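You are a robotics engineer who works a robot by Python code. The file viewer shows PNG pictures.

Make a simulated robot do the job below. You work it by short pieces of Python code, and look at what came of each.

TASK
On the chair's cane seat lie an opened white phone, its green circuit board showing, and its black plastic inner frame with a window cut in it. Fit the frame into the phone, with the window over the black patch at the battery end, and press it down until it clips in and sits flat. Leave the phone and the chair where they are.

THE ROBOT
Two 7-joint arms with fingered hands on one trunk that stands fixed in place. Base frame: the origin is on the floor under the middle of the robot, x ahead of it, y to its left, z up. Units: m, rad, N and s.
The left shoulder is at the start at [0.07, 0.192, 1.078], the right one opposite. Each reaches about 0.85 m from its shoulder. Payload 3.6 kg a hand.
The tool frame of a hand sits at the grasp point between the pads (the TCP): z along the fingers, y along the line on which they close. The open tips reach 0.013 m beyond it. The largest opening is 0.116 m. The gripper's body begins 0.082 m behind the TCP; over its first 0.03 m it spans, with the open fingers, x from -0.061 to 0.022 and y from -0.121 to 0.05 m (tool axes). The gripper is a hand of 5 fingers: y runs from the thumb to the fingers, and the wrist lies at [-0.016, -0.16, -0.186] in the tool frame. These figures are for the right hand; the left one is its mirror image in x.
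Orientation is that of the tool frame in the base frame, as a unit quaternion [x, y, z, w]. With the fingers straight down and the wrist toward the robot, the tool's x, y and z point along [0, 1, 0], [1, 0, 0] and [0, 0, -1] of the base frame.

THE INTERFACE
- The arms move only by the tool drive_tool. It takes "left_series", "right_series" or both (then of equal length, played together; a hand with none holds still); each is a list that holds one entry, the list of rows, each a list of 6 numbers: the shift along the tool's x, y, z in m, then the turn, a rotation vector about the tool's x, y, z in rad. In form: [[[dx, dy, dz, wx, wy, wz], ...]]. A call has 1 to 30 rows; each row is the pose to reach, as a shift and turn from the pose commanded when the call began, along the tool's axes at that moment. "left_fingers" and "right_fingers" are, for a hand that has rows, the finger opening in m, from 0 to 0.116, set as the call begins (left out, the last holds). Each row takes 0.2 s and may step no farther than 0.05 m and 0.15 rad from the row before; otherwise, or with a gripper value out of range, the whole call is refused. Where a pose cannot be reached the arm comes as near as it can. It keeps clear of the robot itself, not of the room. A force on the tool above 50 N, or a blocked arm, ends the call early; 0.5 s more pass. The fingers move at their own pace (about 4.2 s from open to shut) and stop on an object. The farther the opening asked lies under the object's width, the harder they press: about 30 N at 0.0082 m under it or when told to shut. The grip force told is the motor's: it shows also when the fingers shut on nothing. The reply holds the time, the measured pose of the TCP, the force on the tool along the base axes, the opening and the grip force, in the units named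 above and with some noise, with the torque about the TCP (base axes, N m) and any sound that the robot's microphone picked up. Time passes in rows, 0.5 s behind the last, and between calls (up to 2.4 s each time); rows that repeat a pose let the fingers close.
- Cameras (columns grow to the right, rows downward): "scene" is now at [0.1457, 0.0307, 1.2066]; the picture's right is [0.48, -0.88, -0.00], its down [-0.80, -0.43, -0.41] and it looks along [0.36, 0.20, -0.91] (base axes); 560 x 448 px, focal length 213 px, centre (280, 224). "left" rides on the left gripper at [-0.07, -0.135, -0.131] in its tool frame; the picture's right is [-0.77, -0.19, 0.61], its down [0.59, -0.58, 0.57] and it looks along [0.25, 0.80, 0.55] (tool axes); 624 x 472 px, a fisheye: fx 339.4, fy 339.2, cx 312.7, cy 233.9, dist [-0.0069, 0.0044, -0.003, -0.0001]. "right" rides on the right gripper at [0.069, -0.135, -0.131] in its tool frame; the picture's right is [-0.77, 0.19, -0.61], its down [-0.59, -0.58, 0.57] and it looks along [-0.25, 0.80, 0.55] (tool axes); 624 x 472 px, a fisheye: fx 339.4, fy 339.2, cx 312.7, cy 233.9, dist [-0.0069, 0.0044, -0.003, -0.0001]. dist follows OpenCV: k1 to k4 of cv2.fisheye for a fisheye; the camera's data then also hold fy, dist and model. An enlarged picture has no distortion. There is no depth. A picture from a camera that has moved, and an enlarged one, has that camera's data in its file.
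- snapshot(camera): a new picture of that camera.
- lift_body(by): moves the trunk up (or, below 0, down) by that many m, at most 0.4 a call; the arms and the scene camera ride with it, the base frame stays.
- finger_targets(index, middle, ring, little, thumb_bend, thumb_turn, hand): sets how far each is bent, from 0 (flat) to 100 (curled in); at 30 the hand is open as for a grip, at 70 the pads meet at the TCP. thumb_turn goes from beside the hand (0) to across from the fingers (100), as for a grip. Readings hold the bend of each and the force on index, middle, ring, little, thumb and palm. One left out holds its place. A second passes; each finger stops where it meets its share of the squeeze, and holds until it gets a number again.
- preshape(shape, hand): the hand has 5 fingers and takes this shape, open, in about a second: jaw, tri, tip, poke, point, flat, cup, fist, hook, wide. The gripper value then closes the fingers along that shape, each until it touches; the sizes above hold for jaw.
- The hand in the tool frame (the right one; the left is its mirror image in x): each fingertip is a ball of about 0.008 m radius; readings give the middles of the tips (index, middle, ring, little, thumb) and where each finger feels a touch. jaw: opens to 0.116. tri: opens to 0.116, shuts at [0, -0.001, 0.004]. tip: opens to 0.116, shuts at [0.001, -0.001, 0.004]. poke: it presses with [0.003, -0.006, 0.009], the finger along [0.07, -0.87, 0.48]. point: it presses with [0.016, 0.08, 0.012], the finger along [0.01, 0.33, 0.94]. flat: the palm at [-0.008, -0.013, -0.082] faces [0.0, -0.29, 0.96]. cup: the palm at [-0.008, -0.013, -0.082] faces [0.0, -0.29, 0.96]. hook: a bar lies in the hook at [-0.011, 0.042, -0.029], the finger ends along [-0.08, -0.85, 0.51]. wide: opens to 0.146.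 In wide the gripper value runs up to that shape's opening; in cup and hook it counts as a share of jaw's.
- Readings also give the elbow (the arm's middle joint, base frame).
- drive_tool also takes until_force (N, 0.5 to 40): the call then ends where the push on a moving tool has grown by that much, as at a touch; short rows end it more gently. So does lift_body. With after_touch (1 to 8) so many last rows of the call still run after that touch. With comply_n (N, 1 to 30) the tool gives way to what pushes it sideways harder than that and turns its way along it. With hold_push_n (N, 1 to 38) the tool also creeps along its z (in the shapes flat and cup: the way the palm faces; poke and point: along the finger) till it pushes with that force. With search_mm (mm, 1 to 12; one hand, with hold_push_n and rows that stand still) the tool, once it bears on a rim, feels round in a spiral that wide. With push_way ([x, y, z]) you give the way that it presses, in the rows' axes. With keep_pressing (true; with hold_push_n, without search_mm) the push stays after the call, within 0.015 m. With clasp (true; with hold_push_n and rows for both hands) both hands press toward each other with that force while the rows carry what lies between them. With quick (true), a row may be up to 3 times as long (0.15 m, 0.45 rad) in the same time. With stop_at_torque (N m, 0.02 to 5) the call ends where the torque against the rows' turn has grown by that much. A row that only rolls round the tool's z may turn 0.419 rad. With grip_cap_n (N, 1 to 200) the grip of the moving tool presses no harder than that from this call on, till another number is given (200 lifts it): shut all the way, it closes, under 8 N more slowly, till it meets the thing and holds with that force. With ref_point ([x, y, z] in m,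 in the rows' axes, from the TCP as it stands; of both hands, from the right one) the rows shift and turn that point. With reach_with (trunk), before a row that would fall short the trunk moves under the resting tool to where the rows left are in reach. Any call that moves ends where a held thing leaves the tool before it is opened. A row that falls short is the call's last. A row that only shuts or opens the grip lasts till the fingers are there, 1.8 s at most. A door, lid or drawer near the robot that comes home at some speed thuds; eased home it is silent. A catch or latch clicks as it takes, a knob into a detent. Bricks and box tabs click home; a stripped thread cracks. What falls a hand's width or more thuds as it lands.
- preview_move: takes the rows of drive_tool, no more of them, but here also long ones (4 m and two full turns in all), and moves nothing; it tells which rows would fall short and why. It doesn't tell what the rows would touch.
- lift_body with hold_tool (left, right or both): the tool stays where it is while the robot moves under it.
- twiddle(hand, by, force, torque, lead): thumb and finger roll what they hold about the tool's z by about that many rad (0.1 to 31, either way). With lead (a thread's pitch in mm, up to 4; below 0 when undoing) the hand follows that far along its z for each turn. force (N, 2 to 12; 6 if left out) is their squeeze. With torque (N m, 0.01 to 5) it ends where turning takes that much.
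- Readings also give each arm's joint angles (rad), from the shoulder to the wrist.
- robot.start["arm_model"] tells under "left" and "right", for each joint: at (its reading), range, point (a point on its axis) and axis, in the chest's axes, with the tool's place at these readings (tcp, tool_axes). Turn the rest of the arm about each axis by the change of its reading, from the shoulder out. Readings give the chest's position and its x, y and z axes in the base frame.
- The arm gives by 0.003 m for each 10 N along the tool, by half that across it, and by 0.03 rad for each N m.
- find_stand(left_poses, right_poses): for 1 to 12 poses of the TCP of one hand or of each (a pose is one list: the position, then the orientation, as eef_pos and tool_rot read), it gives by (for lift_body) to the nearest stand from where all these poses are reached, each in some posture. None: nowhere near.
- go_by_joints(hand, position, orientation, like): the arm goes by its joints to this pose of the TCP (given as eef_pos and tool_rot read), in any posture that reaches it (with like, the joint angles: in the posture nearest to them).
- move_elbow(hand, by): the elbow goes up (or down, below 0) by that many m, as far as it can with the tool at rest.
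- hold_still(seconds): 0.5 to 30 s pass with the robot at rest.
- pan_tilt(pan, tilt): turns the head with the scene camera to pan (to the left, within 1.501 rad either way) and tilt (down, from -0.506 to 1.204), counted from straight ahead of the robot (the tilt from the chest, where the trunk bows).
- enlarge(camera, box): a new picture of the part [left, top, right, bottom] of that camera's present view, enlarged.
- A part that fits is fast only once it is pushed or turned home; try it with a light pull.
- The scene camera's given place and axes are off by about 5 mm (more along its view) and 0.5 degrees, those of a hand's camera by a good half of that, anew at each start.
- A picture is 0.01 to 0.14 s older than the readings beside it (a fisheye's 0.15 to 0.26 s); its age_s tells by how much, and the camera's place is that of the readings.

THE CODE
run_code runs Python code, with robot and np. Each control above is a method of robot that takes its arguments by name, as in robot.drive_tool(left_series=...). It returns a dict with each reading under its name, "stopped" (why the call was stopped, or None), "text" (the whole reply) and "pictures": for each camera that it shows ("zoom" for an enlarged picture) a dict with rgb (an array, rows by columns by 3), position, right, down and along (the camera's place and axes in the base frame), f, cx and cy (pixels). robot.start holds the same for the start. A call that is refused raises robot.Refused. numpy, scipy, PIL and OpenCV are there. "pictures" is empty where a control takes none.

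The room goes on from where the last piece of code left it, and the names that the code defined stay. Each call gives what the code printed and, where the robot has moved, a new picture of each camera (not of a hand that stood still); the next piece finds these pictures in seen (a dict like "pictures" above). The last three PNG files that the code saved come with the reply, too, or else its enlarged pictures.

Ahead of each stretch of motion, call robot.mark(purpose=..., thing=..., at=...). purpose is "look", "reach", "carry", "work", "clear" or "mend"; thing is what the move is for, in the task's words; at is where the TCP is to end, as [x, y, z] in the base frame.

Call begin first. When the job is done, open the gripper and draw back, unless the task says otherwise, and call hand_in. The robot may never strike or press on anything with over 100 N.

Request:
begin()

```text
The code runs in /workdir/runs/start0.
time_s: 0.0
left_eef_pos: [0.3841, 0.253, 0.7038]
left_tool_rot: [0.707, 0.707, -0.001, 0.0]
left_force: [0.0, -0.2, 0.1]
left_wrist_torque: [-0.01, 0.01, 0.01]
left_width: 0.1159
left_gripper_force: 0.1
left_shape: jaw
left_bend: [30.0, 30.0, 30.0, 30.0, 30.0, 98.0]
left_finger forces: [0.0, 0.1, 0.0, 0.0, 0.0, 0.0]
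left_fingertips: [[-0.0088, 0.0658, 0.0059], [0.0096, 0.0658, 0.0045], [0.0284, 0.0658, 0.0002], [0.044, 0.0659, -0.0194], [-0.0004, -0.0667, 0.0043]]
left_joint angles: [-0.34, 0.559, 0.003, 2.477, 0.229, -1.052, 0.403]
left_elbow: [-0.0539, 0.3563, 0.837]
right_eef_pos: [0.5289, -0.2018, 0.7117]
right_tool_rot: [0.707, 0.707, -0.001, 0.0]
right_force: [0.4, 0.0, 0.4]
right_wrist_torque: [0.02, -0.01, 0.0]
right_width: 0.116
right_gripper_force: 0.0
right_shape: jaw
right_bend: [30.0, 30.0, 30.0, 30.0, 30.0, 98.0]
right_finger forces: [0.0, 0.1, 0.0, 0.0, 0.0, 0.0]
right_fingertips: [[0.0095, 0.066, 0.0046], [-0.0098, 0.0661, 0.0049], [-0.0277, 0.0658, -0.0004], [-0.044, 0.0662, -0.0198], [-0.0008, -0.0669, 0.0043]]
right_joint angles: [0.213, 0.538, -0.188, 2.152, 0.171, -1.25, 0.51]
right_elbow: [0.1226, -0.3439, 0.8018]
trunk travel left (down, up): [-0.272, 0.49]
chest position: [0.0601, 0.0014, 1.0795]
chest axes: [[0.9813, -0.0004, -0.1926], [0.0002, 1.0, -0.001], [0.1926, 0.001, 0.9813]]
head pan, tilt: [0.497, 1.14]
at 0 s; pictures: scene, right, left
```

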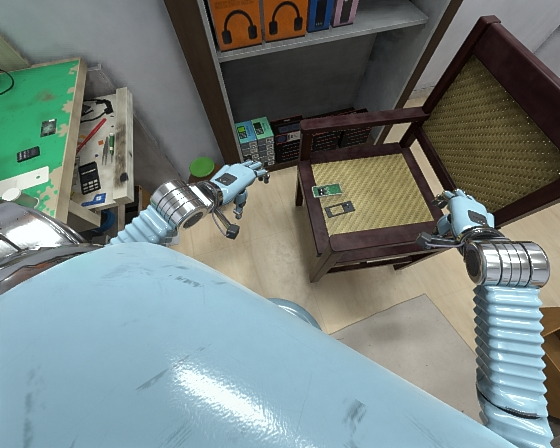

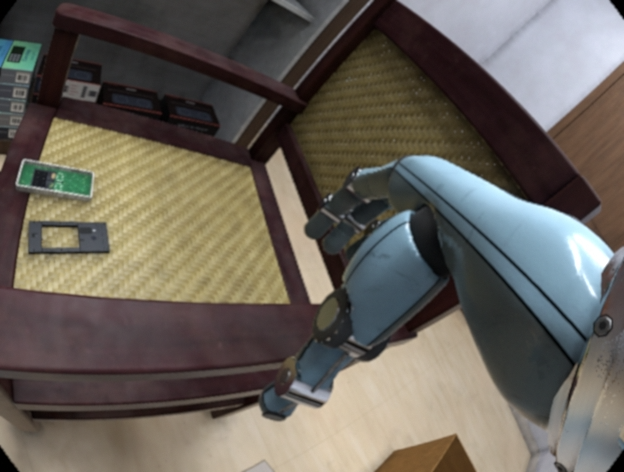

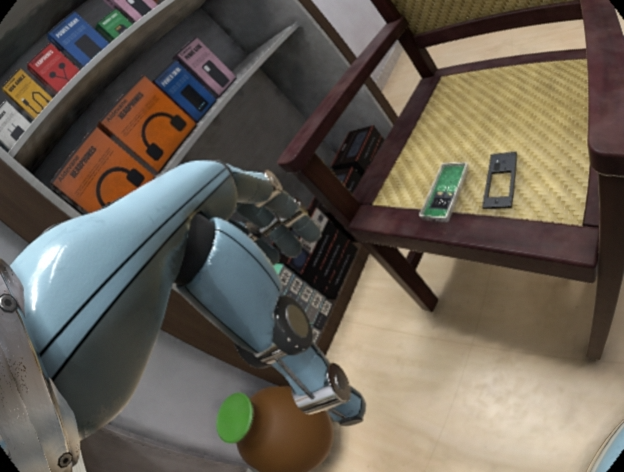

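```python
import json
from PIL import Image
print(robot.start.keys())
for k,p in robot.start['pictures'].items():
    print(k,{a:(b if a!='rgb' else b.shape) for a,b in p.items()})
print(robot.start['arm_model'])
z1=robot.enlarge(camera='scene',box=[295,170,370,230])
z2=robot.enlarge(camera='right',box=[0,145,140,265])
z3=robot.enlarge(camera='left',box=[405,135,535,235])
for z in (z1,z2,z3):
    print(z['text']); print({a:(b if a!='rgb' else b.shape) for a,b in z['pictures']['zoom'].items()})
```

```text
dict_keys(['stopped', 'text', 'time_s', 'left_eef_pos', 'left_tool_rot', 'left_force', 'left_wrist_torque', 'left_width', 'left_gripper_force', 'left_shape', 'left_bend', 'left_finger forces', 'left_fingertips', 'left_joint angles', 'left_elbow', 'right_eef_pos', 'right_tool_rot', 'right_force', 'right_wrist_torque', 'right_width', 'right_gripper_force', 'right_shape', 'right_bend', 'right_finger forces', 'right_fingertips', 'right_joint angles', 'right_elbow', 'trunk travel left (down, up)', 'chest position', 'chest axes', 'head pan, tilt', 'pictures', 'arm_model'])
scene {'position': array([0.1457, 0.0307, 1.2066]), 'right': array([ 0.4766, -0.8791, -0.0011]), 'down': array([-0.8002, -0.4333, -0.4147]), 'along': array([ 0.3641,  0.1986, -0.9099]), 'f': 212.7, 'cx': 280.0, 'cy': 224.0, 'age_s': 0.097, 'rgb': (448, 560, 3)}
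right {'position': array([ 0.3944, -0.1323,  0.8444]), 'right': array([ 0.1875, -0.7682,  0.612 ]), 'down': array([-0.5787, -0.5899, -0.5631]), 'along': array([ 0.7937, -0.2486, -0.5552]), 'f': 339.4, 'cx': 312.7, 'cy': 233.9, 'fy': 339.2, 'dist': array([-0.0069,  0.0044, -0.003 , -0.0001]), 'model': 'fisheye', 'age_s': 0.223, 'rgb': (472, 624, 3)}
left {'position': array([0.2502, 0.1843, 0.8359]), 'right': array([-0.1881, -0.7693, -0.6106]), 'down': array([-0.5768,  0.5897, -0.5653]), 'along': array([ 0.7949,  0.2459, -0.5546]), 'f': 339.4, 'cx': 312.7, 'cy': 233.9, 'fy': 339.2, 'dist': array([-0.0069,  0.0044, -0.003 , -0.0001]), 'model': 'fisheye', 'age_s': 0.187, 'rgb': (472, 624, 3)}
{'left': {'at': [-0.34034, 0.55763, 0.00436, 2.47645, 0.22811, -1.05226, 0.4023], 'range': [[-1.15192, 2.96706], [-0.40143, 2.56563], [-2.56563, 2.56563], [0.03491, 2.51327], [-2.86234, 2.86234], [-2.00713, 2.00713], [-3.00197, 3.00197]], 'point': [[0.0154, 0.1235, -0.0009], [0.0087, 0.1912, 0.0002], [-0.0212, 0.2392, -0.0743], [-0.0634, 0.3544, -0.2574], [0.0294, 0.3346, -0.2389], [0.1928, 0.2679, -0.1539], [0.2401, 0.2679, -0.182]], 'axis': [[0.0015, -0.955, -0.2965], [0.944, 0.0991, -0.3147], [0.3194, -0.5136, 0.7964], [-0.0786, -0.8519, -0.5179], [-0.8342, 0.3406, -0.4338], [-0.1999, -0.9198, -0.3378], [-0.8599, -0.0006, 0.5105]], 'slides': [False, False, False, False, False, False, False], 'tcp': [0.3863, 0.2519, -0.3053], 'tool_axes': [[0.0, 1.0, 0.0011], [0.9806, -0.0002, 0.1959], [0.1959, 0.0011, -0.9806]]}, 'right': {'at': [0.21293, 0.53756, -0.18832, 2.15251, 0.17052, -1.24878, 0.50999], 'range': [[-1.15192, 2.96706], [-0.40143, 2.56563], [-2.56563, 2.56563], [0.03491, 2.51327], [-2.86234, 2.86234], [-2.00713, 2.00713], [-3.00197, 3.00197]], 'point': [[0.0155, -0.1257, -0.0012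], [0.0198, -0.1936, -0.0008], [0.0393, -0.2408, -0.0792], [0.1133, -0.3445, -0.259], [0.1979, -0.3106, -0.2269], [0.334, -0.2199, -0.1192], [0.3812, -0.2198, -0.1473]], 'axis': [[-0.0011, -0.9556, 0.2945], [-0.9765, -0.0625, -0.2062], [0.2092, -0.5046, -0.8376], [0.132, -0.8342, 0.5355], [0.6947, 0.4632, 0.5504], [0.2501, -0.8729, 0.419], [0.8596, 0.001, -0.5109]], 'slides': [False, False, False, False, False, False, False], 'tcp': [0.5274, -0.2034, -0.2706], 'tool_axes': [[-0.0007, 1.0, 0.0008], [0.9807, 0.0006, 0.1955], [0.1955, 0.0009, -0.9807]]}}
7.47 times; it has an f, cx and cy of its own
{'position': array([0.1457, 0.0307, 1.2066]), 'right': array([ 0.4766, -0.8791, -0.0011]), 'down': array([-0.8002, -0.4333, -0.4147]), 'along': array([ 0.3641,  0.1986, -0.9099]), 'f': 1588.2, 'cx': -112.0, 'cy': 403.2, 'age_s': 0.097, 'rgb': (448, 560, 3)}
2.24 times; it has an f, cx and cy of its own
{'position': array([ 0.3944, -0.1323,  0.8444]), 'right': array([ 0.1875, -0.7682,  0.612 ]), 'down': array([-0.5787, -0.5899, -0.5631]), 'along': array([ 0.7937, -0.2486, -0.5552]), 'f': 759.5, 'cx': 1049.3, 'cy': 410.8, 'age_s': 0.223, 'rgb': (624, 624, 3)}
3.53 times; it has an f, cx and cy of its own
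{'position': array([0.2502, 0.1843, 0.8359]), 'right': array([-0.1881, -0.7693, -0.6106]), 'down': array([-0.5768,  0.5897, -0.5653]), 'along': array([ 0.7949,  0.2459, -0.5546]), 'f': 1198.9, 'cx': -334.4, 'cy': 522.9, 'age_s': 0.187, 'rgb': (624, 624, 3)}
at 0 s; pictures: 002_zoom.png, 003_zoom.png, 004_zoom.png
```

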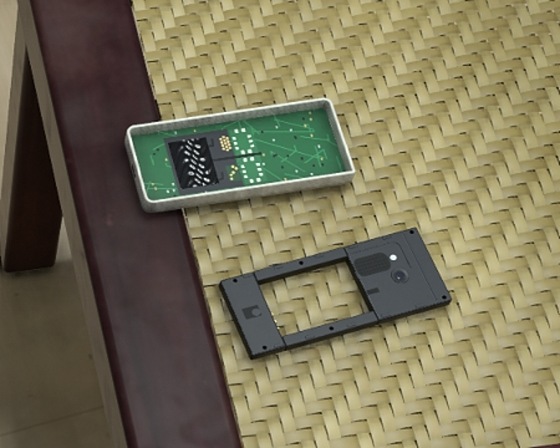

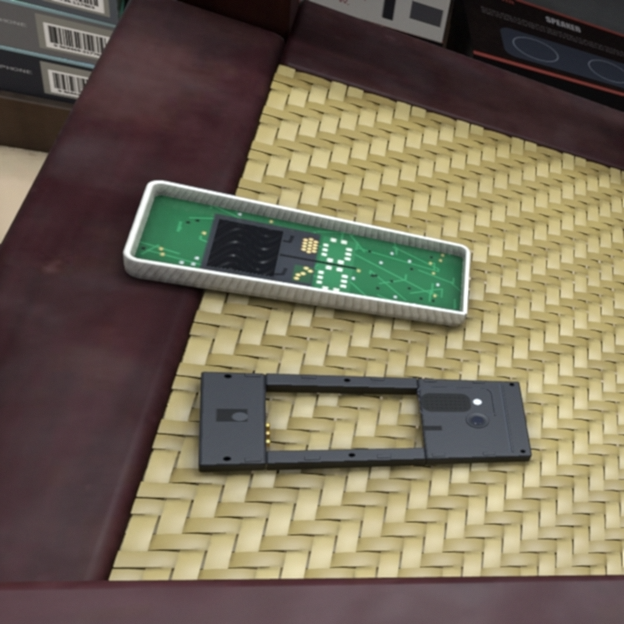

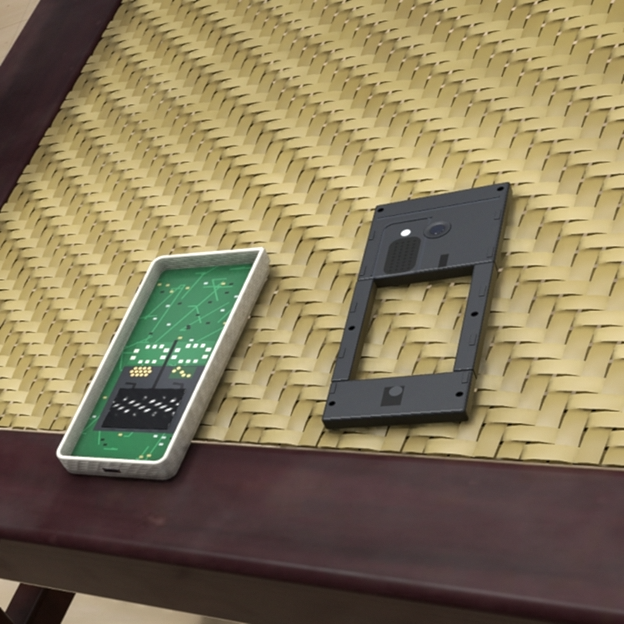

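```python
import cv2
from scipy.spatial.transform import Rotation as Rot
def ray(p,u,v):
    if p.get('model')=='fisheye':
        K=np.array([[p['f'],0,p['cx']],[0,p['fy'],p['cy']],[0,0,1.]])
        x,y=cv2.fisheye.undistortPoints(np.array([[[u,v]]],float),K,np.array(p['dist']))[0,0]
    else:
        x=(u-p['cx'])/p['f']; y=(v-p['cy'])/p['f']
    d=x*p['right']+y*p['down']+p['along']
    return np.array(p['position']),d/np.linalg.norm(d)
def proj(p,X):
    X=np.atleast_2d(X)-p['position']
    c=np.stack([X@p['right'],X@p['down'],X@p['along']],1)
    if p.get('model')=='fisheye':
        r=np.hypot(c[:,0],c[:,1]); th=np.arctan2(r,c[:,2]); k=p['dist']
        td=th*(1+k[0]*th**2+k[1]*th**4+k[2]*th**6+k[3]*th**8)
        return np.stack([p['cx']+p['f']*td*c[:,0]/r,p['cy']+p['fy']*td*c[:,1]/r],1)
    return np.stack([p['cx']+p['f']*c[:,0]/c[:,2],p['cy']+p['f']*c[:,1]/c[:,2]],1)
def tri(obs):
    A=np.zeros((3,3));b=np.zeros(3);rs=[]
    for p,(u,v) in obs:
        o,d=ray(p,u,v);M=np.eye(3)-np.outer(d,d);A+=M;b+=M@o;rs.append((o,M))
    X=np.linalg.solve(A,b)
    return X,[round(float(np.linalg.norm(M@(X-o))*1000),1) for o,M in rs]
def onz(p,u,v,z):
    o,d=ray(p,u,v);return o+d*(z-o[2])/d[2]
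np.set_printoptions(precision=4,suppress=True,linewidth=150)
S,Rr,L=[z['pictures']['zoom'] for z in (z1,z2,z3)]
pts={'F_batt_ph':[(220,281),(202,373),(465,411)],
}
# frame corners: scene / right / left
pts={'F_b_far':[(220,281),(202,373),(323,419)],'F_b_near':[(251,354),(199,464),(465,411)],'F_t_far':[(416,227),(520,382),(376,205)],'F_t_near':[(451,299),(531,454),(510,182)],
'P_b_far':[(125,128),(150,181),(57,459)],'P_b_near':[(147,204),(122,260),(164,464)],'P_t_far':[(331,98),(470,246),(156,257)],'P_t_near':[(355,171),(466,314),(265,247)],
'led':[(393,257.5),(477.5,402),(405.5,233)]}
for k,v in pts.items():
    print(k,*tri(list(zip((S,Rr,L),v))),*tri(list(zip((Rr,L),v[1:]))))
za=robot.enlarge(camera='left',box=[412,155,478,225])
zb=robot.enlarge(camera='left',box=[468,147,534,215])
zc=robot.enlarge(camera='right',box=[10,145,105,215])
```

```text
F_b_far [0.598  0.0762 0.4449] [4.8, 2.3, 2.9] [0.5969 0.0785 0.4438] [0.5, 0.5]
F_b_near [0.5648 0.0435 0.4448] [4.6, 2.2, 3.0] [0.5634 0.0456 0.4438] [1.0, 1.0]
F_t_far [ 0.6821 -0.0056  0.4429] [4.9, 2.9, 2.5] [ 0.6799 -0.0035  0.443 ] [0.7, 0.7]
F_t_near [ 0.6477 -0.0386  0.4435] [4.9, 2.9, 2.9] [ 0.6454 -0.0364  0.4436] [1.3, 1.3]
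P_b_far [0.6593 0.1627 0.4516] [4.7, 2.1, 3.1] [0.6585 0.165  0.4504] [0.9, 0.9]
P_b_near [0.6191 0.1311 0.4523] [5.0, 2.2, 3.2] [0.6184 0.1337 0.451 ] [0.6, 0.6]
P_t_far [0.7349 0.0685 0.4502] [5.3, 3.0, 3.1] [0.7332 0.0709 0.4497] [1.3, 1.3]
P_t_near [0.6946 0.0374 0.4503] [4.9, 2.8, 2.8] [0.6923 0.0393 0.4501] [1.0, 1.0]
led [ 0.6573 -0.0013  0.4437] [5.0, 2.9, 2.7] [0.6553 0.0009 0.4435] [0.8, 0.8]
at 0 s; pictures: 005_zoom.png, 006_zoom.png, 007_zoom.png
```

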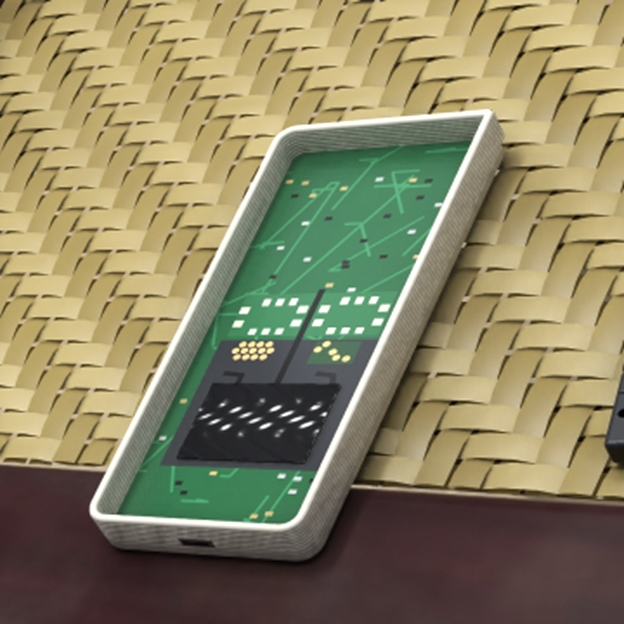

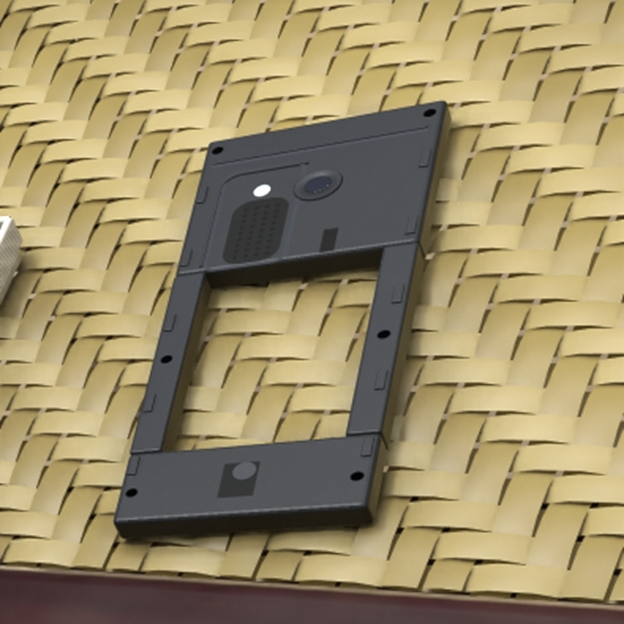

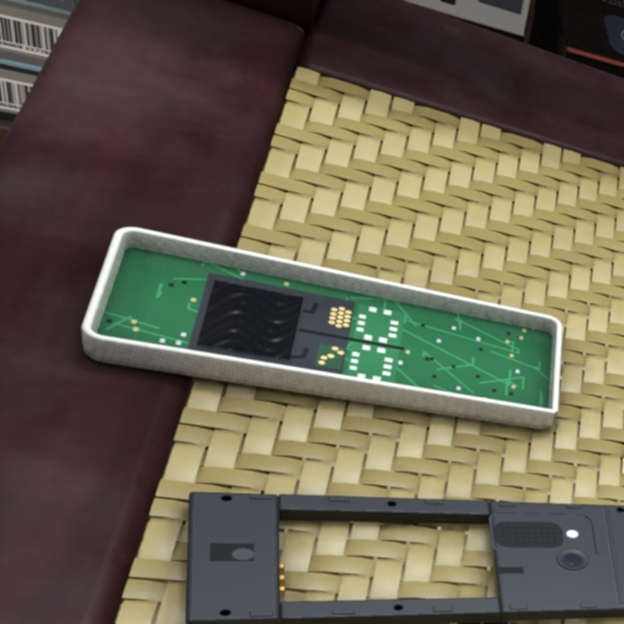

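```python
zs=robot.enlarge(camera='scene',box=[280,90,480,290])['pictures']['zoom']
zl=robot.enlarge(camera='left',box=[265,0,465,240])['pictures']['zoom']
zl2=robot.enlarge(camera='left',box=[470,0,624,300])['pictures']['zoom']
```

```text
at 0 s; pictures: 008_zoom.png, 009_zoom.png, 010_zoom.png
```

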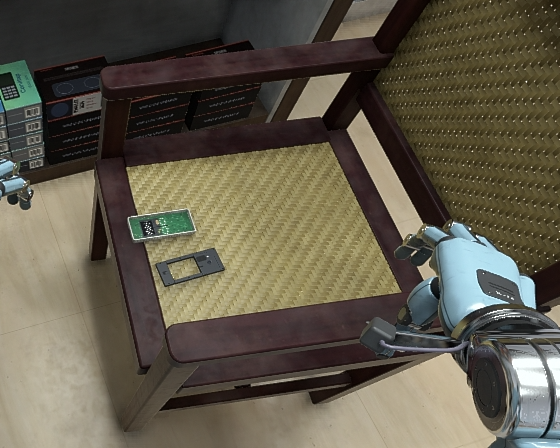

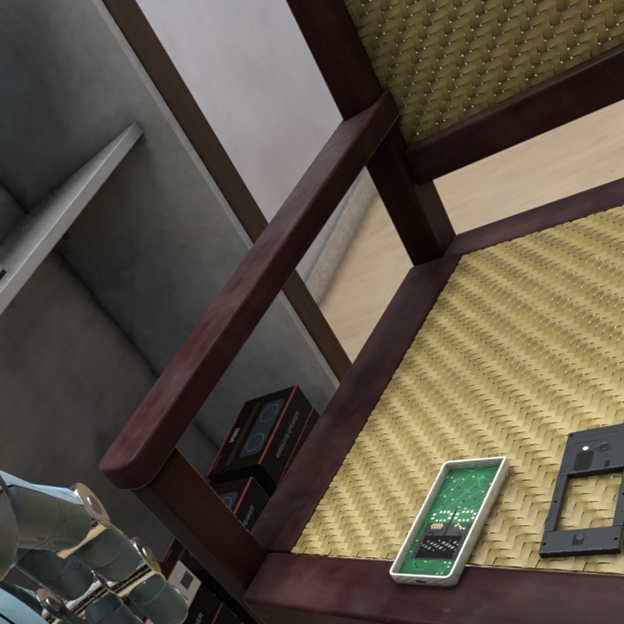

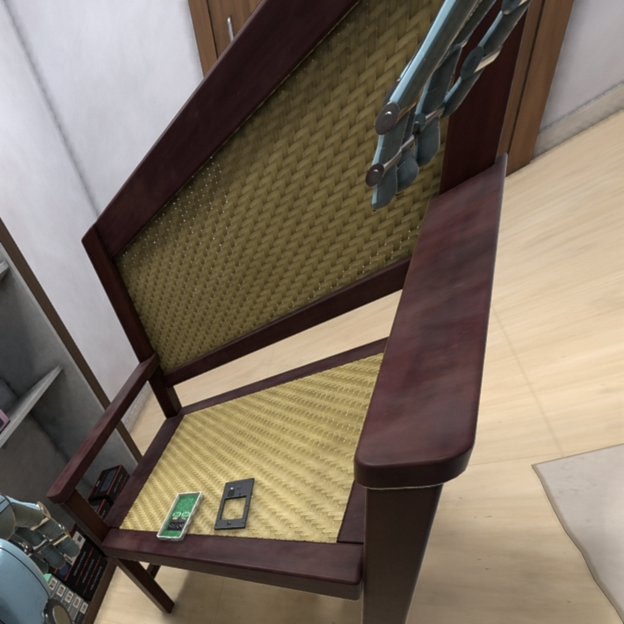

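```python
P0=robot.start['pictures']
print('near arm front inner',tri([(zs,(165,326)),(zl2,(356,463))]))
print('near arm front outer',tri([(zs,(172,362)),(zl2,(474,455))]))
print('far arm front outer',tri([(zs,(101,68)),(zl,(100,466))]))
print('far arm front inner',tri([(zs,(103,88)),(zl,(137,477))]))
print('far arm back inner',tri([(zs,(392,57)),(zl,(388,90))]))
for uv in [(165,326),(172,362),(400,294),(355,340)]: print(uv,onz(zs,*uv,0.66))
for uv in [(356,463),(474,455),(432,197),(506,156)]: print(uv,onz(zl2,*uv,0.66))
for uv in [(120,529),(337,542),(184,415)]: print('cane',uv,onz(zl2,*uv,0.438))
def Rdown(yaw):
    y=np.array([np.cos(yaw),np.sin(yaw),0]);z=np.array([0,0,-1.]);return np.stack([np.cross(y,z),y,z],1)
def pose(p,R): return list(map(float,p))+list(map(float,Rot.from_matrix(R).as_quat()))
for hand in ('left','right'):
  for yaw in (45,-45,135):
    ps=[pose([0.621,0.021,0.451],Rdown(np.radians(yaw))),pose([0.676,0.102,0.458],Rdown(np.radians(yaw-7)))]
    print(hand,yaw,robot.find_stand(**{hand+'_poses':ps})['text'])
```

```text
near arm front inner (array([0.4172, 0.0141, 0.6163]), [0.5, 0.5])
near arm front outer (array([ 0.3731, -0.0134,  0.6177]), [2.3, 2.3])
far arm front outer (array([0.8145, 0.3041, 0.6141]), [0.0, 0.0])
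far arm front inner (array([0.7929, 0.2852, 0.5938]), [2.8, 2.8])
far arm back inner (array([ 1.0841, -0.1395,  0.6143]), [0.9, 0.9])
(165, 326) [0.3976 0.0155 0.66  ]
(172, 362) [ 0.3591 -0.0099  0.66  ]
(400, 294) [ 0.5796 -0.2292  0.66  ]
(355, 340) [ 0.4905 -0.1944  0.66  ]
(356, 463) [0.3835 0.048  0.66  ]
(474, 455) [0.3472 0.0252 0.66  ]
(432, 197) [ 0.6205 -0.2739  0.66  ]
(506, 156) [ 0.5855 -0.2967  0.66  ]
cane (120, 529) [0.7702 0.2207 0.438 ]
cane (337, 542) [ 0.4624 -0.0085  0.438 ]
cane (184, 415) [ 1.0291 -0.1194  0.438 ]
left 45 by: -0.2
left -45 by: -0.2
left 135 by: None
right 45 by: -0.2
right -45 by: None
right 135 by: None
at 0 s; pictures: scene
```

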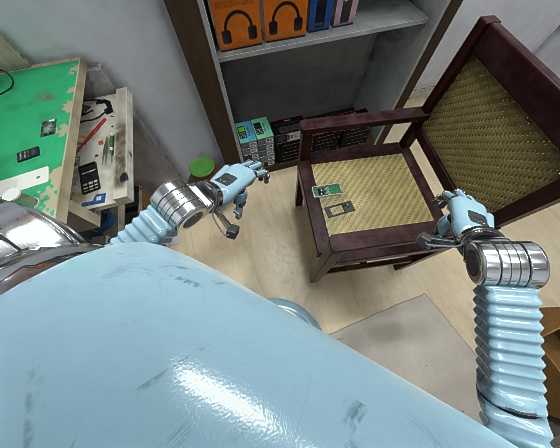

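```python
A,B,C=[z['pictures']['zoom'] for z in (za,zb,zc)]
def depth_below(p,top,bot,z):
    X=onz(p,*top,z); hs=np.linspace(0,0.02,201)
    e=[np.linalg.norm(proj(p,X-[0,0,h])[0]-bot) for h in hs]
    return hs[np.argmin(e)],min(e)
def crop(p,box,s=4,name='c.png',gam=1.0):
    im=p['rgb'][box[1]:box[3],box[0]:box[2]]
    im=(255*(im/255.)**gam).astype(np.uint8)
    im=cv2.resize(im,None,fx=s,fy=s,interpolation=cv2.INTER_CUBIC); Image.fromarray(im).save(name)
crop(B,(100,420,400,560),3,'c1.png',0.6)
crop(A,(250,90,520,220),3,'c2.png')
print('frame',depth_below(B,(115,519),(120,539),0.4437))
print('phone',depth_below(A,(190,521),(197,556),0.4505))
print('pocket',depth_below(A,(390,121),(398,148),0.4505))
print('jar',tri([(P0['scene'],(202,167)),(P0['left'],(235,417))]))
for z in (0.2,0.3,0.4): print('box',onz(P0['scene'],541,309,z),onz(P0['right'],456,435,z))
print(onz(B,207,274,0.4437),onz(B,383,247,0.4437),onz(B,163,450,0.4437),onz(B,346,436,0.4437))
print(onz(B,210,143,0.4437),onz(B,445,100,0.4437),onz(B,114,519,0.4437),onz(B,369,505,0.4437))
```

```text
frame (np.float64(0.006500000000000001), np.float64(4.5063359199851485))
phone (np.float64(0.0102), np.float64(13.915859625634639))
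pocket (np.float64(0.008400000000000001), np.float64(5.365092633899137))
jar (array([0.5831, 0.7266, 0.3362]), [3.1, 3.1])
box [ 0.7337 -0.9538  0.2   ] [ 0.861  -1.2037  0.2   ]
box [ 0.6753 -0.856   0.3   ] [ 0.7886 -1.0375  0.3   ]
box [ 0.6169 -0.7582  0.4   ] [ 0.7162 -0.8712  0.4   ]
[0.6422 0.0234 0.4437] [ 0.6182 -0.0014  0.4437] [0.6055 0.0605 0.4437] [0.5804 0.0362 0.4437]
[ 0.6777 -0.0029  0.4437] [ 0.6442 -0.0364  0.4437] [0.597  0.0783 0.4437] [0.5623 0.0449 0.4437]
at 0 s; pictures: c1.png, c2.png
```

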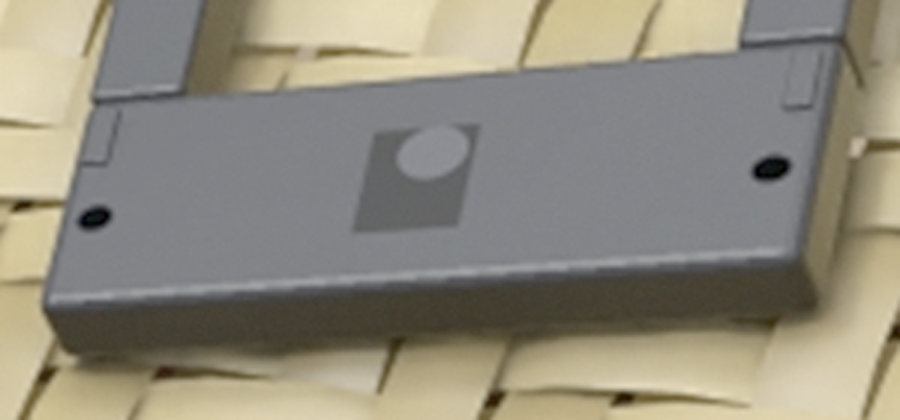

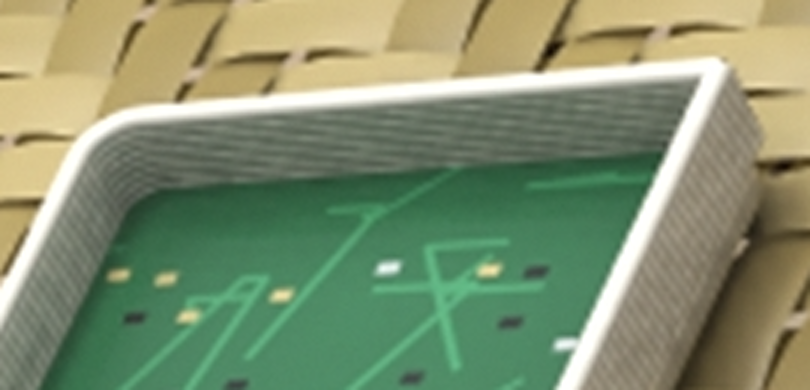

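```python
from scipy.spatial.transform import Slerp
cmd={'p':np.array(robot.start['left_eef_pos']),'R':Rot.from_quat(robot.start['left_tool_rot']).as_matrix()}
def rows_to(p,R,n,via=None):
    p0,R0=cmd['p'],cmd['R']; rv=Rot.from_matrix(R0.T@R).as_rotvec(); rows=[]
    for i in range(1,n+1):
        t=i/n; s=t*t*(3-2*t)
        q=p0+(np.array(p)-p0)*s if via is None else via(s)
        rows.append([float(a) for a in list(R0.T@(q-p0))+list(rv*s)])
    return rows
def move(p,R,n,via=None,**kw):
    r=robot.drive_tool(left_series=[rows_to(p,R,n,via)],**kw)
    if r['stopped']:
        cmd['p']=np.array(r['left_eef_pos']);cmd['R']=Rot.from_quat(r['left_tool_rot']).as_matrix()
    else: cmd['p']=np.array(p,float);cmd['R']=R
    return r
Rg=Rdown(np.radians(-45))
Fc=np.array([0.6208,0.021,0.4437])
pg=Fc+0.002*Rg[:,0]
print(Rg,pg)
print(robot.preview_move(left_series=[rows_to([pg[0],pg[1],0.705],Rg,14)])['text'])
for dz in (0.451,):
  for P,yaw in (([0.622,0.022,dz],-45),([0.678,0.104,dz],-52),([0.70,0.07,dz],-52),([0.648,0.14,dz],-52)):
    print(P,robot.find_stand(left_poses=[pose(P,Rdown(np.radians(yaw)))])['text'])
```

```text
[[ 0.7071  0.7071  0.    ]
 [ 0.7071 -0.7071  0.    ]
 [ 0.      0.     -1.    ]] [0.6222 0.0224 0.4437]
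every row is in reach
left fingertips at the last pose, as now bent (base frame): [[0.662, -0.031, 0.701], [0.675, -0.018, 0.701], [0.688, -0.005, 0.706], [0.699, 0.006, 0.726], [0.574, 0.069, 0.702]]
[0.622, 0.022, 0.451] by: -0.2
[0.678, 0.104, 0.451] by: -0.2
[0.7, 0.07, 0.451] by: -0.2
[0.648, 0.14, 0.451] by: -0.2
at 0 s; pictures: scene
```

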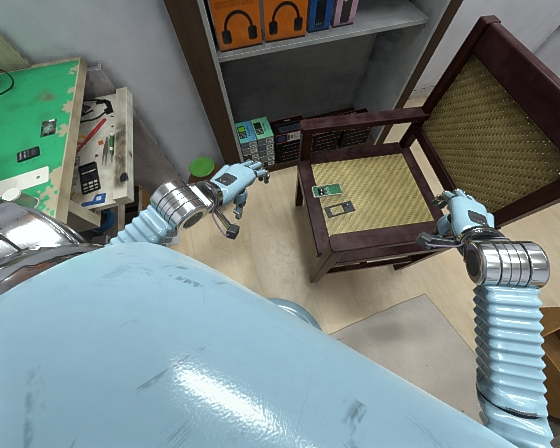

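```python
robot.mark(purpose='reach',thing='black plastic inner frame',at=[0.622,0.022,0.451])
r1=move([pg[0],pg[1],0.705],Rg,14)
print(r1['text'])
```

```text
time_s: 3.9
left_eef_pos: [0.6222, 0.0242, 0.7059]
left_tool_rot: [0.923, 0.385, 0.0, 0.001]
left_force: [-0.1, 0.2, 0.4]
left_wrist_torque: [0.01, 0.04, 0.04]
left_width: 0.1159
left_gripper_force: 0.0
left_shape: jaw
left_bend: [30.0, 30.0, 30.0, 30.0, 30.0, 98.0]
left_finger forces: [0.1, 0.1, 0.0, 0.0, 0.0, 0.0]
left_fingertips: [[-0.0088, 0.0658, 0.0059], [0.0096, 0.0658, 0.0045], [0.0284, 0.0658, 0.0002], [0.044, 0.0659, -0.0194], [-0.0004, -0.0667, 0.0043]]
left_joint angles: [0.726, 0.503, -0.468, 1.573, 0.82, -0.969, -0.176]
left_elbow: [0.2734, 0.3056, 0.8488]
right_eef_pos: [0.5289, -0.2019, 0.7118]
right_tool_rot: [0.707, 0.707, -0.001, 0.0]
right_force: [0.1, -0.3, -0.3]
right_wrist_torque: [0.02, 0.0, -0.02]
right_width: 0.116
right_gripper_force: 0.0
right_shape: jaw
right_bend: [30.0, 30.0, 30.0, 30.0, 30.0, 98.0]
right_finger forces: [0.0, 0.0, 0.0, 0.1, 0.1, 0.0]
right_fingertips: [[0.0095, 0.066, 0.0046], [-0.0098, 0.0661, 0.0049], [-0.0277, 0.0658, -0.0004], [-0.044, 0.0662, -0.0198], [-0.0008, -0.0669, 0.0043]]
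right_joint angles: [0.213, 0.538, -0.188, 2.154, 0.169, -1.251, 0.51]
right_elbow: [0.1247, -0.3438, 0.8045]
left joints allow a turn about the tool's z of: [0.873, -2.094]
trunk travel left (down, up): [-0.272, 0.49]
chest position: [0.0604, 0.001, 1.0795]
chest axes: [[0.9812, -0.0001, -0.1929], [-0.0001, 1.0, -0.0007], [0.1929, 0.0007, 0.9812]]
head pan, tilt: [0.497, 1.14]
at 4 s; pictures: scene, left
```

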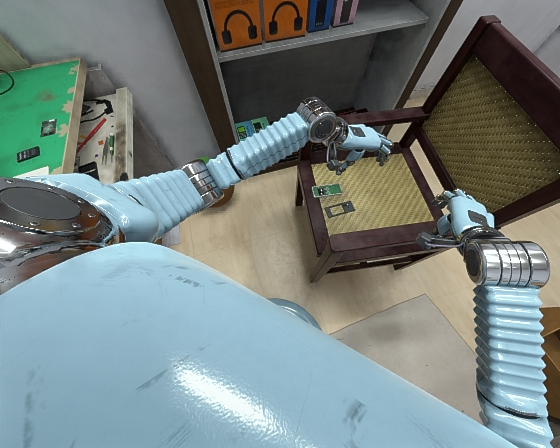

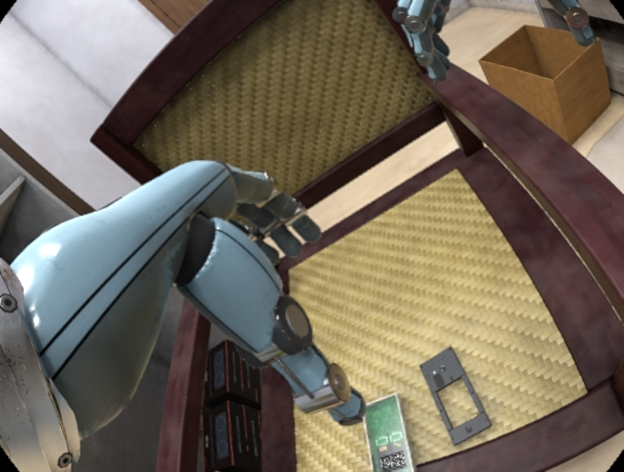

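```python
def zoom(cam,box): return robot.enlarge(camera=cam,box=[int(round(b)) for b in box])['pictures']['zoom']
D=zoom('left',[405,340,510,450])
E=zoom('left',[350,388,434,472])
Fz=zoom('right',[22,195,114,285])
for p in (D,E,Fz): print({a:b for a,b in p.items() if a!='rgb'})
```

```text
{'position': array([0.4783, 0.0686, 0.8361]), 'right': array([-0.6736, -0.4136, -0.6125]), 'down': array([ 0.0079,  0.8247, -0.5655]), 'along': array([ 0.739 , -0.3859, -0.5522]), 'f': 1164.9, 'cx': -317.9, 'cy': -387.4, 'age_s': 0.173}
{'position': array([0.4783, 0.0686, 0.8361]), 'right': array([-0.6736, -0.4136, -0.6125]), 'down': array([ 0.0079,  0.8247, -0.5655]), 'along': array([ 0.739 , -0.3859, -0.5522]), 'f': 1528.1, 'cx': -129.2, 'cy': -751.2, 'age_s': 0.173}
{'position': array([ 0.3944, -0.1323,  0.8446]), 'right': array([ 0.1881, -0.7679,  0.6123]), 'down': array([-0.5792, -0.5902, -0.5622]), 'along': array([ 0.7932, -0.2489, -0.5558]), 'f': 1223.0, 'cx': 1436.9, 'cy': 280.9, 'age_s': 0.209}
at 4 s; pictures: 026_zoom.png, 027_zoom.png, 028_zoom.png
```

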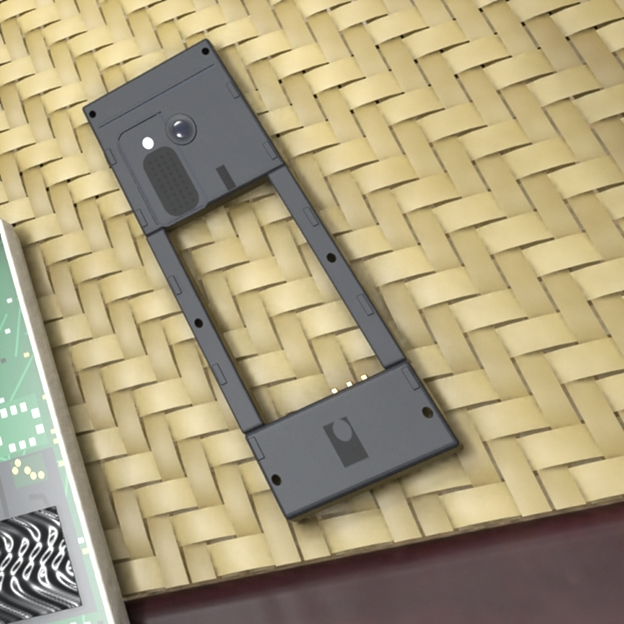

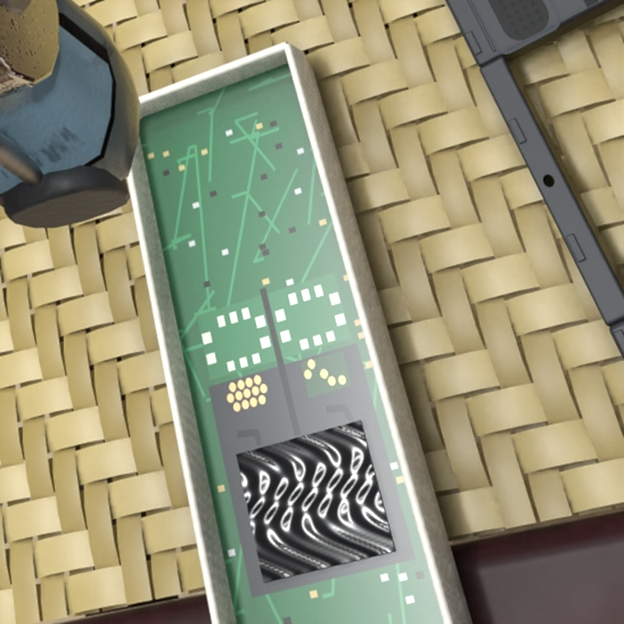

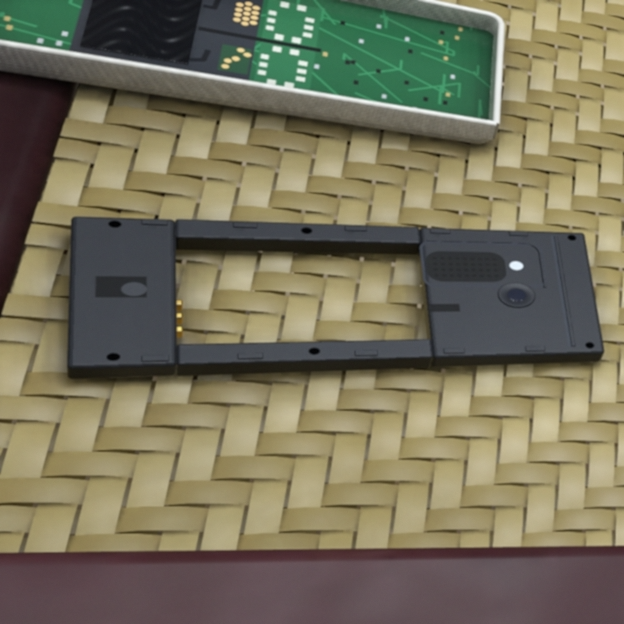

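```python
r2=robot.lift_body(by=-0.2,hold_tool='right')
print(r2['text'])
```

```text
time_s: 6.2
left_eef_pos: [0.6207, 0.0212, 0.5981]
left_tool_rot: [0.923, 0.384, -0.001, 0.0]
left_force: [0.7, -0.3, 0.5]
left_wrist_torque: [-0.03, 0.01, 0.02]
left_width: 0.1159
left_gripper_force: 0.1
left_shape: jaw
left_bend: [30.0, 30.0, 30.0, 30.0, 30.0, 98.0]
left_finger forces: [0.1, 0.1, 0.0, 0.0, 0.0, 0.0]
left_fingertips: [[-0.0088, 0.0658, 0.0059], [0.0096, 0.0658, 0.0045], [0.0284, 0.0658, 0.0002], [0.044, 0.0659, -0.0194], [-0.0004, -0.0667, 0.0043]]
left_joint angles: [0.744, 0.539, -0.415, 1.758, 0.747, -1.033, -0.103]
left_elbow: [0.2872, 0.3129, 0.7249]
right_eef_pos: [0.5288, -0.2022, 0.7121]
right_tool_rot: [0.707, 0.707, -0.001, 0.0]
right_force: [0.1, -0.5, -1.0]
right_wrist_torque: [0.04, 0.03, -0.04]
right_width: 0.116
right_gripper_force: 0.1
right_shape: jaw
right_bend: [30.0, 30.0, 30.0, 30.0, 30.0, 98.0]
right_finger forces: [0.0, 0.1, 0.0, 0.0, 0.0, 0.1]
right_fingertips: [[0.0095, 0.066, 0.0046], [-0.0098, 0.0661, 0.0049], [-0.0277, 0.0658, -0.0004], [-0.044, 0.0662, -0.0198], [-0.0008, -0.0669, 0.0043]]
right_joint angles: [0.438, 0.628, -0.012, 2.48, 0.344, -1.67, 0.555]
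right_elbow: [0.1979, -0.3614, 0.7151]
right hand out of reach, approached as far as the arm can: row 1
trunk travel left (down, up): [-0.163, 0.599]
chest position: [0.1, 0.0001, 0.9704]
chest axes: [[0.9456, -0.0002, -0.3252], [0.0, 1.0, -0.0006], [0.3252, 0.0005, 0.9456]]
head pan, tilt: [0.497, 1.14]
at 6 s; pictures: scene, left
```

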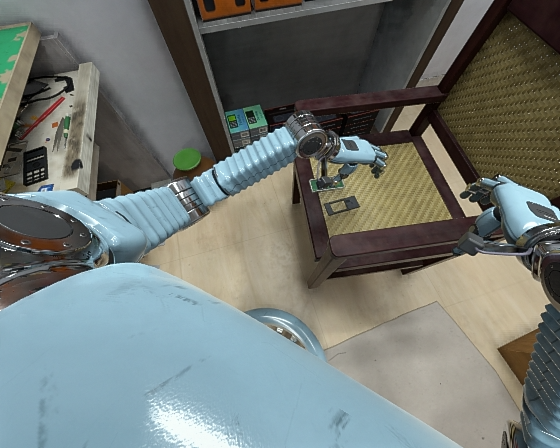

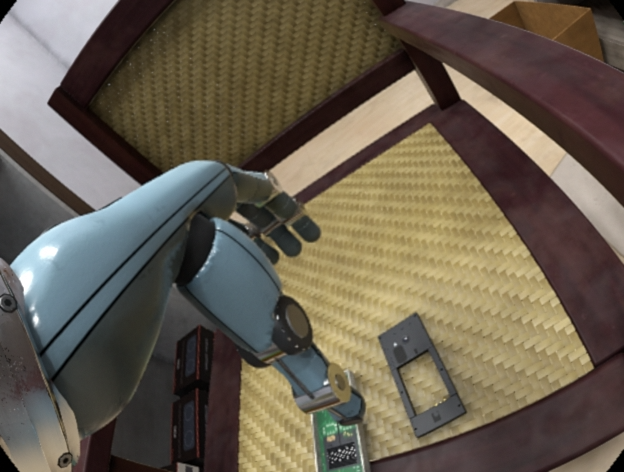

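```python
cmd['p']=np.array(r2['left_eef_pos']);cmd['R']=Rot.from_quat(r2['left_tool_rot']).as_matrix()
for P,yaw in (([0.622,0.022,0.447],-45),([0.678,0.104,0.45],-52),([0.70,0.07,0.45],-52),([0.648,0.14,0.45],-52),([0.72,0.11,0.44],-52)):
    print(P,robot.preview_move(left_series=[rows_to(P,Rdown(np.radians(yaw)),10)])['text'])
    print(robot.find_stand(left_poses=[pose(P,Rdown(np.radians(yaw)))])['text'])
G=zoom('left',[365,308,480,442])
H=zoom('scene',[300,160,370,230])
```

```text
[0.622, 0.022, 0.447] every row is in reach
left fingertips at the last pose, as now bent (base frame): [[0.664, -0.03, 0.441], [0.677, -0.017, 0.441], [0.69, -0.004, 0.446], [0.701, 0.007, 0.466], [0.576, 0.071, 0.442]]
by: -0.1
[0.678, 0.104, 0.45] every row is in reach
left fingertips at the last pose, as now bent (base frame): [[0.713, 0.047, 0.444], [0.728, 0.059, 0.445], [0.742, 0.07, 0.45], [0.755, 0.08, 0.47], [0.639, 0.158, 0.445]]
by: -0.1
[0.7, 0.07, 0.45] every row is in reach
left fingertips at the last pose, as now bent (base frame): [[0.735, 0.013, 0.444], [0.75, 0.025, 0.445], [0.764, 0.036, 0.45], [0.777, 0.046, 0.47], [0.661, 0.124, 0.445]]
by: -0.1
[0.648, 0.14, 0.45] every row is in reach
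left fingertips at the last pose, as now bent (base frame): [[0.683, 0.083, 0.444], [0.698, 0.095, 0.444], [0.712, 0.106, 0.45], [0.725, 0.116, 0.47], [0.609, 0.194, 0.445]]
by: -0.1
[0.72, 0.11, 0.44] left hand would fall short: row 10 (row 10: the arm is stretched; short by 0.006 m and 0.0 rad; the last pose is in reach with the trunk moved by -0.1 m; with reach_with the robot looks for a place from which the rows are in reach)
left fingertips at the last pose, as now bent (base frame): [[0.755, 0.053, 0.435], [0.77, 0.065, 0.435], [0.784, 0.076, 0.44], [0.797, 0.086, 0.46], [0.681, 0.164, 0.436]]
by: -0.1
at 6 s; pictures: scene, 041_zoom.png, 042_zoom.png
```

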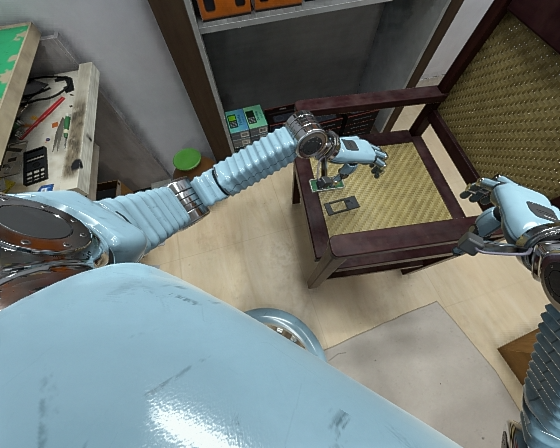

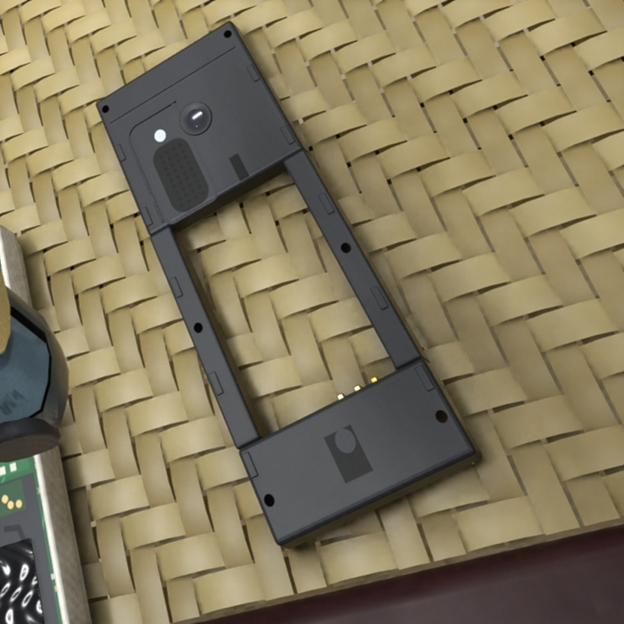

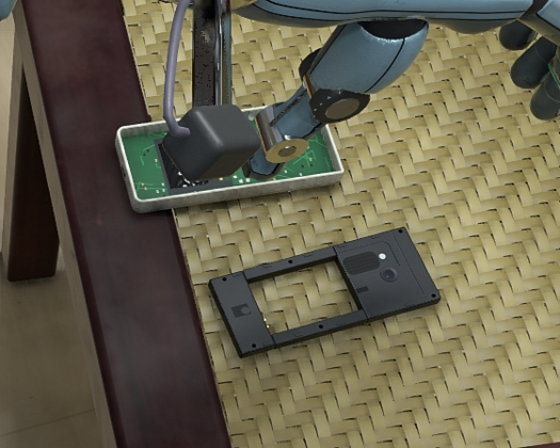

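```python
r3=robot.lift_body(by=-0.035)
r4=robot.preshape(shape='wide',hand='left')
print(r4['text'])
```

```text
time_s: 8.2
left_eef_pos: [0.6203, 0.0218, 0.562]
left_tool_rot: [0.923, 0.384, -0.001, 0.0]
left_force: [0.6, -0.1, -0.2]
left_wrist_torque: [0.02, -0.02, -0.01]
left_width: 0.1406
left_gripper_force: 0.0
left_shape: wide
left_bend: [22.0, 23.0, 22.0, 18.0, 38.0, 97.0]
left_finger forces: [0.0, 0.0, 0.0, 0.0, 0.0, 0.0]
left_fingertips: [[-0.0099, 0.0812, -0.0036], [0.0101, 0.0792, -0.0048], [0.0277, 0.0807, -0.0094], [0.0438, 0.0757, -0.0302], [0.0002, -0.0791, -0.0031]]
left_joint angles: [0.784, 0.618, -0.468, 1.822, 0.744, -1.002, -0.014]
left_elbow: [0.3002, 0.3307, 0.6928]
right_eef_pos: [0.531, -0.2009, 0.6751]
right_tool_rot: [0.707, 0.707, -0.002, -0.002]
right_force: [0.1, 0.2, 0.9]
right_wrist_torque: [0.0, -0.01, 0.01]
right_width: 0.116
right_gripper_force: 0.2
right_shape: jaw
right_bend: [30.0, 30.0, 30.0, 30.0, 30.0, 98.0]
right_finger forces: [0.0, 0.0, 0.0, 0.1, 0.1, 0.0]
right_fingertips: [[0.0095, 0.066, 0.0046], [-0.0098, 0.0661, 0.0049], [-0.0277, 0.0658, -0.0004], [-0.044, 0.0662, -0.0198], [-0.0008, -0.0669, 0.0043]]
right_joint angles: [0.452, 0.653, 0.002, 2.522, 0.353, -1.679, 0.581]
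right_elbow: [0.2035, -0.37, 0.678]
trunk travel left (down, up): [-0.128, 0.634]
chest position: [0.1156, 0.0015, 0.9369]
chest axes: [[0.9275, -0.0002, -0.3739], [0.0, 1.0, -0.0005], [0.3739, 0.0005, 0.9275]]
head pan, tilt: [0.497, 1.14]
at 8 s; pictures: scene, right, left
```

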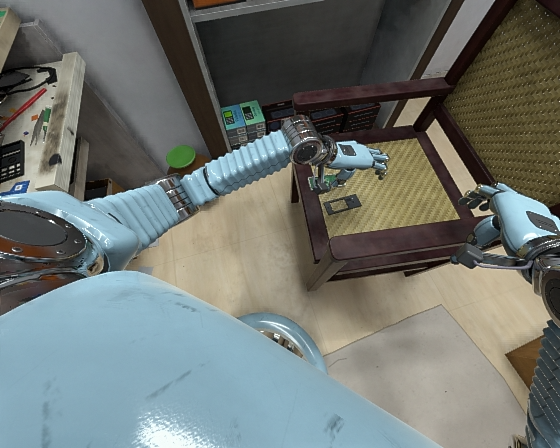

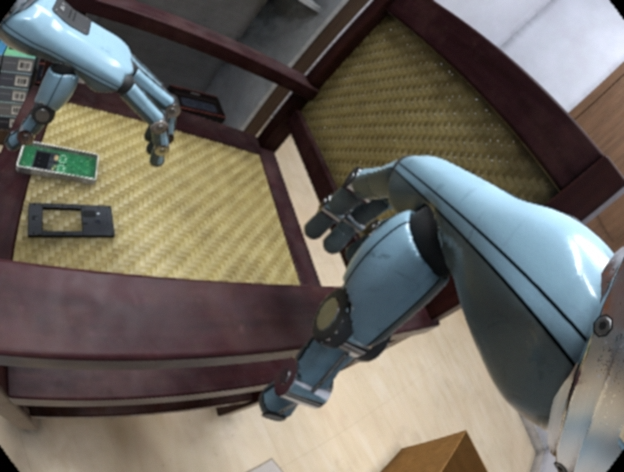

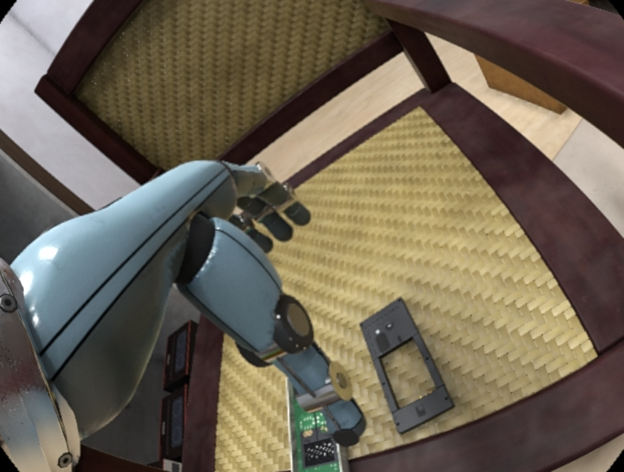

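```python
cmd['p']=np.array(r4['left_eef_pos']);cmd['R']=Rot.from_quat(r4['left_tool_rot']).as_matrix()
I_=zoom('left',[345,292,470,440]); J=zoom('right',[22,172,118,268]); J2=zoom('right',[10,115,104,209]); K_=zoom('scene',[302,160,372,230])
def blob(p,uv,dark=True,r=9):
    g=p['rgb'].astype(float).mean(2); u,v=uv
    for it in range(3):
        x0,y0=int(round(u)),int(round(v)); yy,xx=np.mgrid[y0-r:y0+r+1,x0-r:x0+r+1]
        w=g[yy,xx]; m=(xx-u)**2+(yy-v)**2<=r*r
        med=np.median(w[m])
        if dark: ext=w[m].min(); ww=np.clip((med+ext)/2-w,0,None)*m
        else: ext=w[m].max(); ww=np.clip(w-(med+ext)/2,0,None)*m
        u,v=(ww*xx).sum()/ww.sum(),(ww*yy).sum()/ww.sum()
    return np.array([u,v])
names=['tf','tn','mf','mn','bf','bn','led']
man={'B':('left',B,[(217,150),(430,113),(166,359),(384,334),(131,493),(357,476),(262,190)]),
'D':('left',D,[(92,114),(205,51),(198,323),(331,258),(276,480),(427,412),(148,143)]),
'G':('left',G,[(105,108),(227,34),(198,328),(346,247),(269,500),(441,416),(160,135)]),
'Fz':('right',Fz,[(572,237),(590,345),(306,230),(314,351),(115,224),(113,356),(516,266)])}
obs={}
for k,(c,p,uv) in man.items(): obs[k]=(c,p,{n:blob(p,q,n!='led',7 if n!='led' else 12) for n,q in zip(names,uv)})
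X={}
for n in names:
    X[n],e=tri([(o[1],o[2][n]) for o in obs.values()]); Xl,el=tri([(o[1],o[2][n]) for o in obs.values() if o[0]=='left'])
    print(n,X[n],e,Xl,el)
for p in (I_,J,K_): print(proj(p,np.array([X[n] for n in names])).round(0).tolist())
Image.fromarray(I_['rgb']).save('a.png');Image.fromarray(J['rgb']).save('b.png');Image.fromarray(J2['rgb']).save('c.png')
```

```text
tf [ 0.6755 -0.0013  0.4433] [1.4, 1.4, 0.9, 0.8] [ 0.6738 -0.0007  0.4452] [1.4, 0.9, 1.1]
tn [ 0.6454 -0.0316  0.4428] [1.4, 1.4, 0.9, 0.7] [ 0.6441 -0.0309  0.4444] [1.5, 1.0, 1.1]
mf [0.6286 0.0451 0.4436] [1.4, 1.3, 0.9, 0.6] [0.6278 0.0454 0.4447] [1.4, 0.9, 1.1]
mn [0.5989 0.0154 0.4432] [1.5, 1.3, 1.0, 0.5] [0.5983 0.0157 0.4441] [1.5, 1.0, 1.2]
bf [0.6016 0.0727 0.4437] [1.4, 1.1, 1.1, 0.4] [0.6011 0.0728 0.4443] [1.4, 0.9, 1.2]
bn [0.5716 0.0425 0.4432] [1.5, 1.2, 1.2, 0.1] [0.5716 0.0426 0.4433] [1.5, 1.1, 1.3]
led [0.6554 0.0018 0.4435] [1.4, 1.4, 0.9, 0.7] [0.6541 0.0024 0.4451] [1.4, 0.9, 1.1]
[[113.0, 112.0], [235.0, 35.0], [195.0, 327.0], [344.0, 244.0], [259.0, 501.0], [434.0, 412.0], [165.0, 137.0]]
[[572.0, 276.0], [591.0, 382.0], [306.0, 260.0], [314.0, 380.0], [111.0, 247.0], [111.0, 379.0], [517.0, 302.0]]
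[[384.0, 222.0], [419.0, 290.0], [268.0, 253.0], [300.0, 322.0], [198.0, 270.0], [229.0, 341.0], [365.0, 248.0]]
at 8 s; pictures: a.png, b.png, c.png
```

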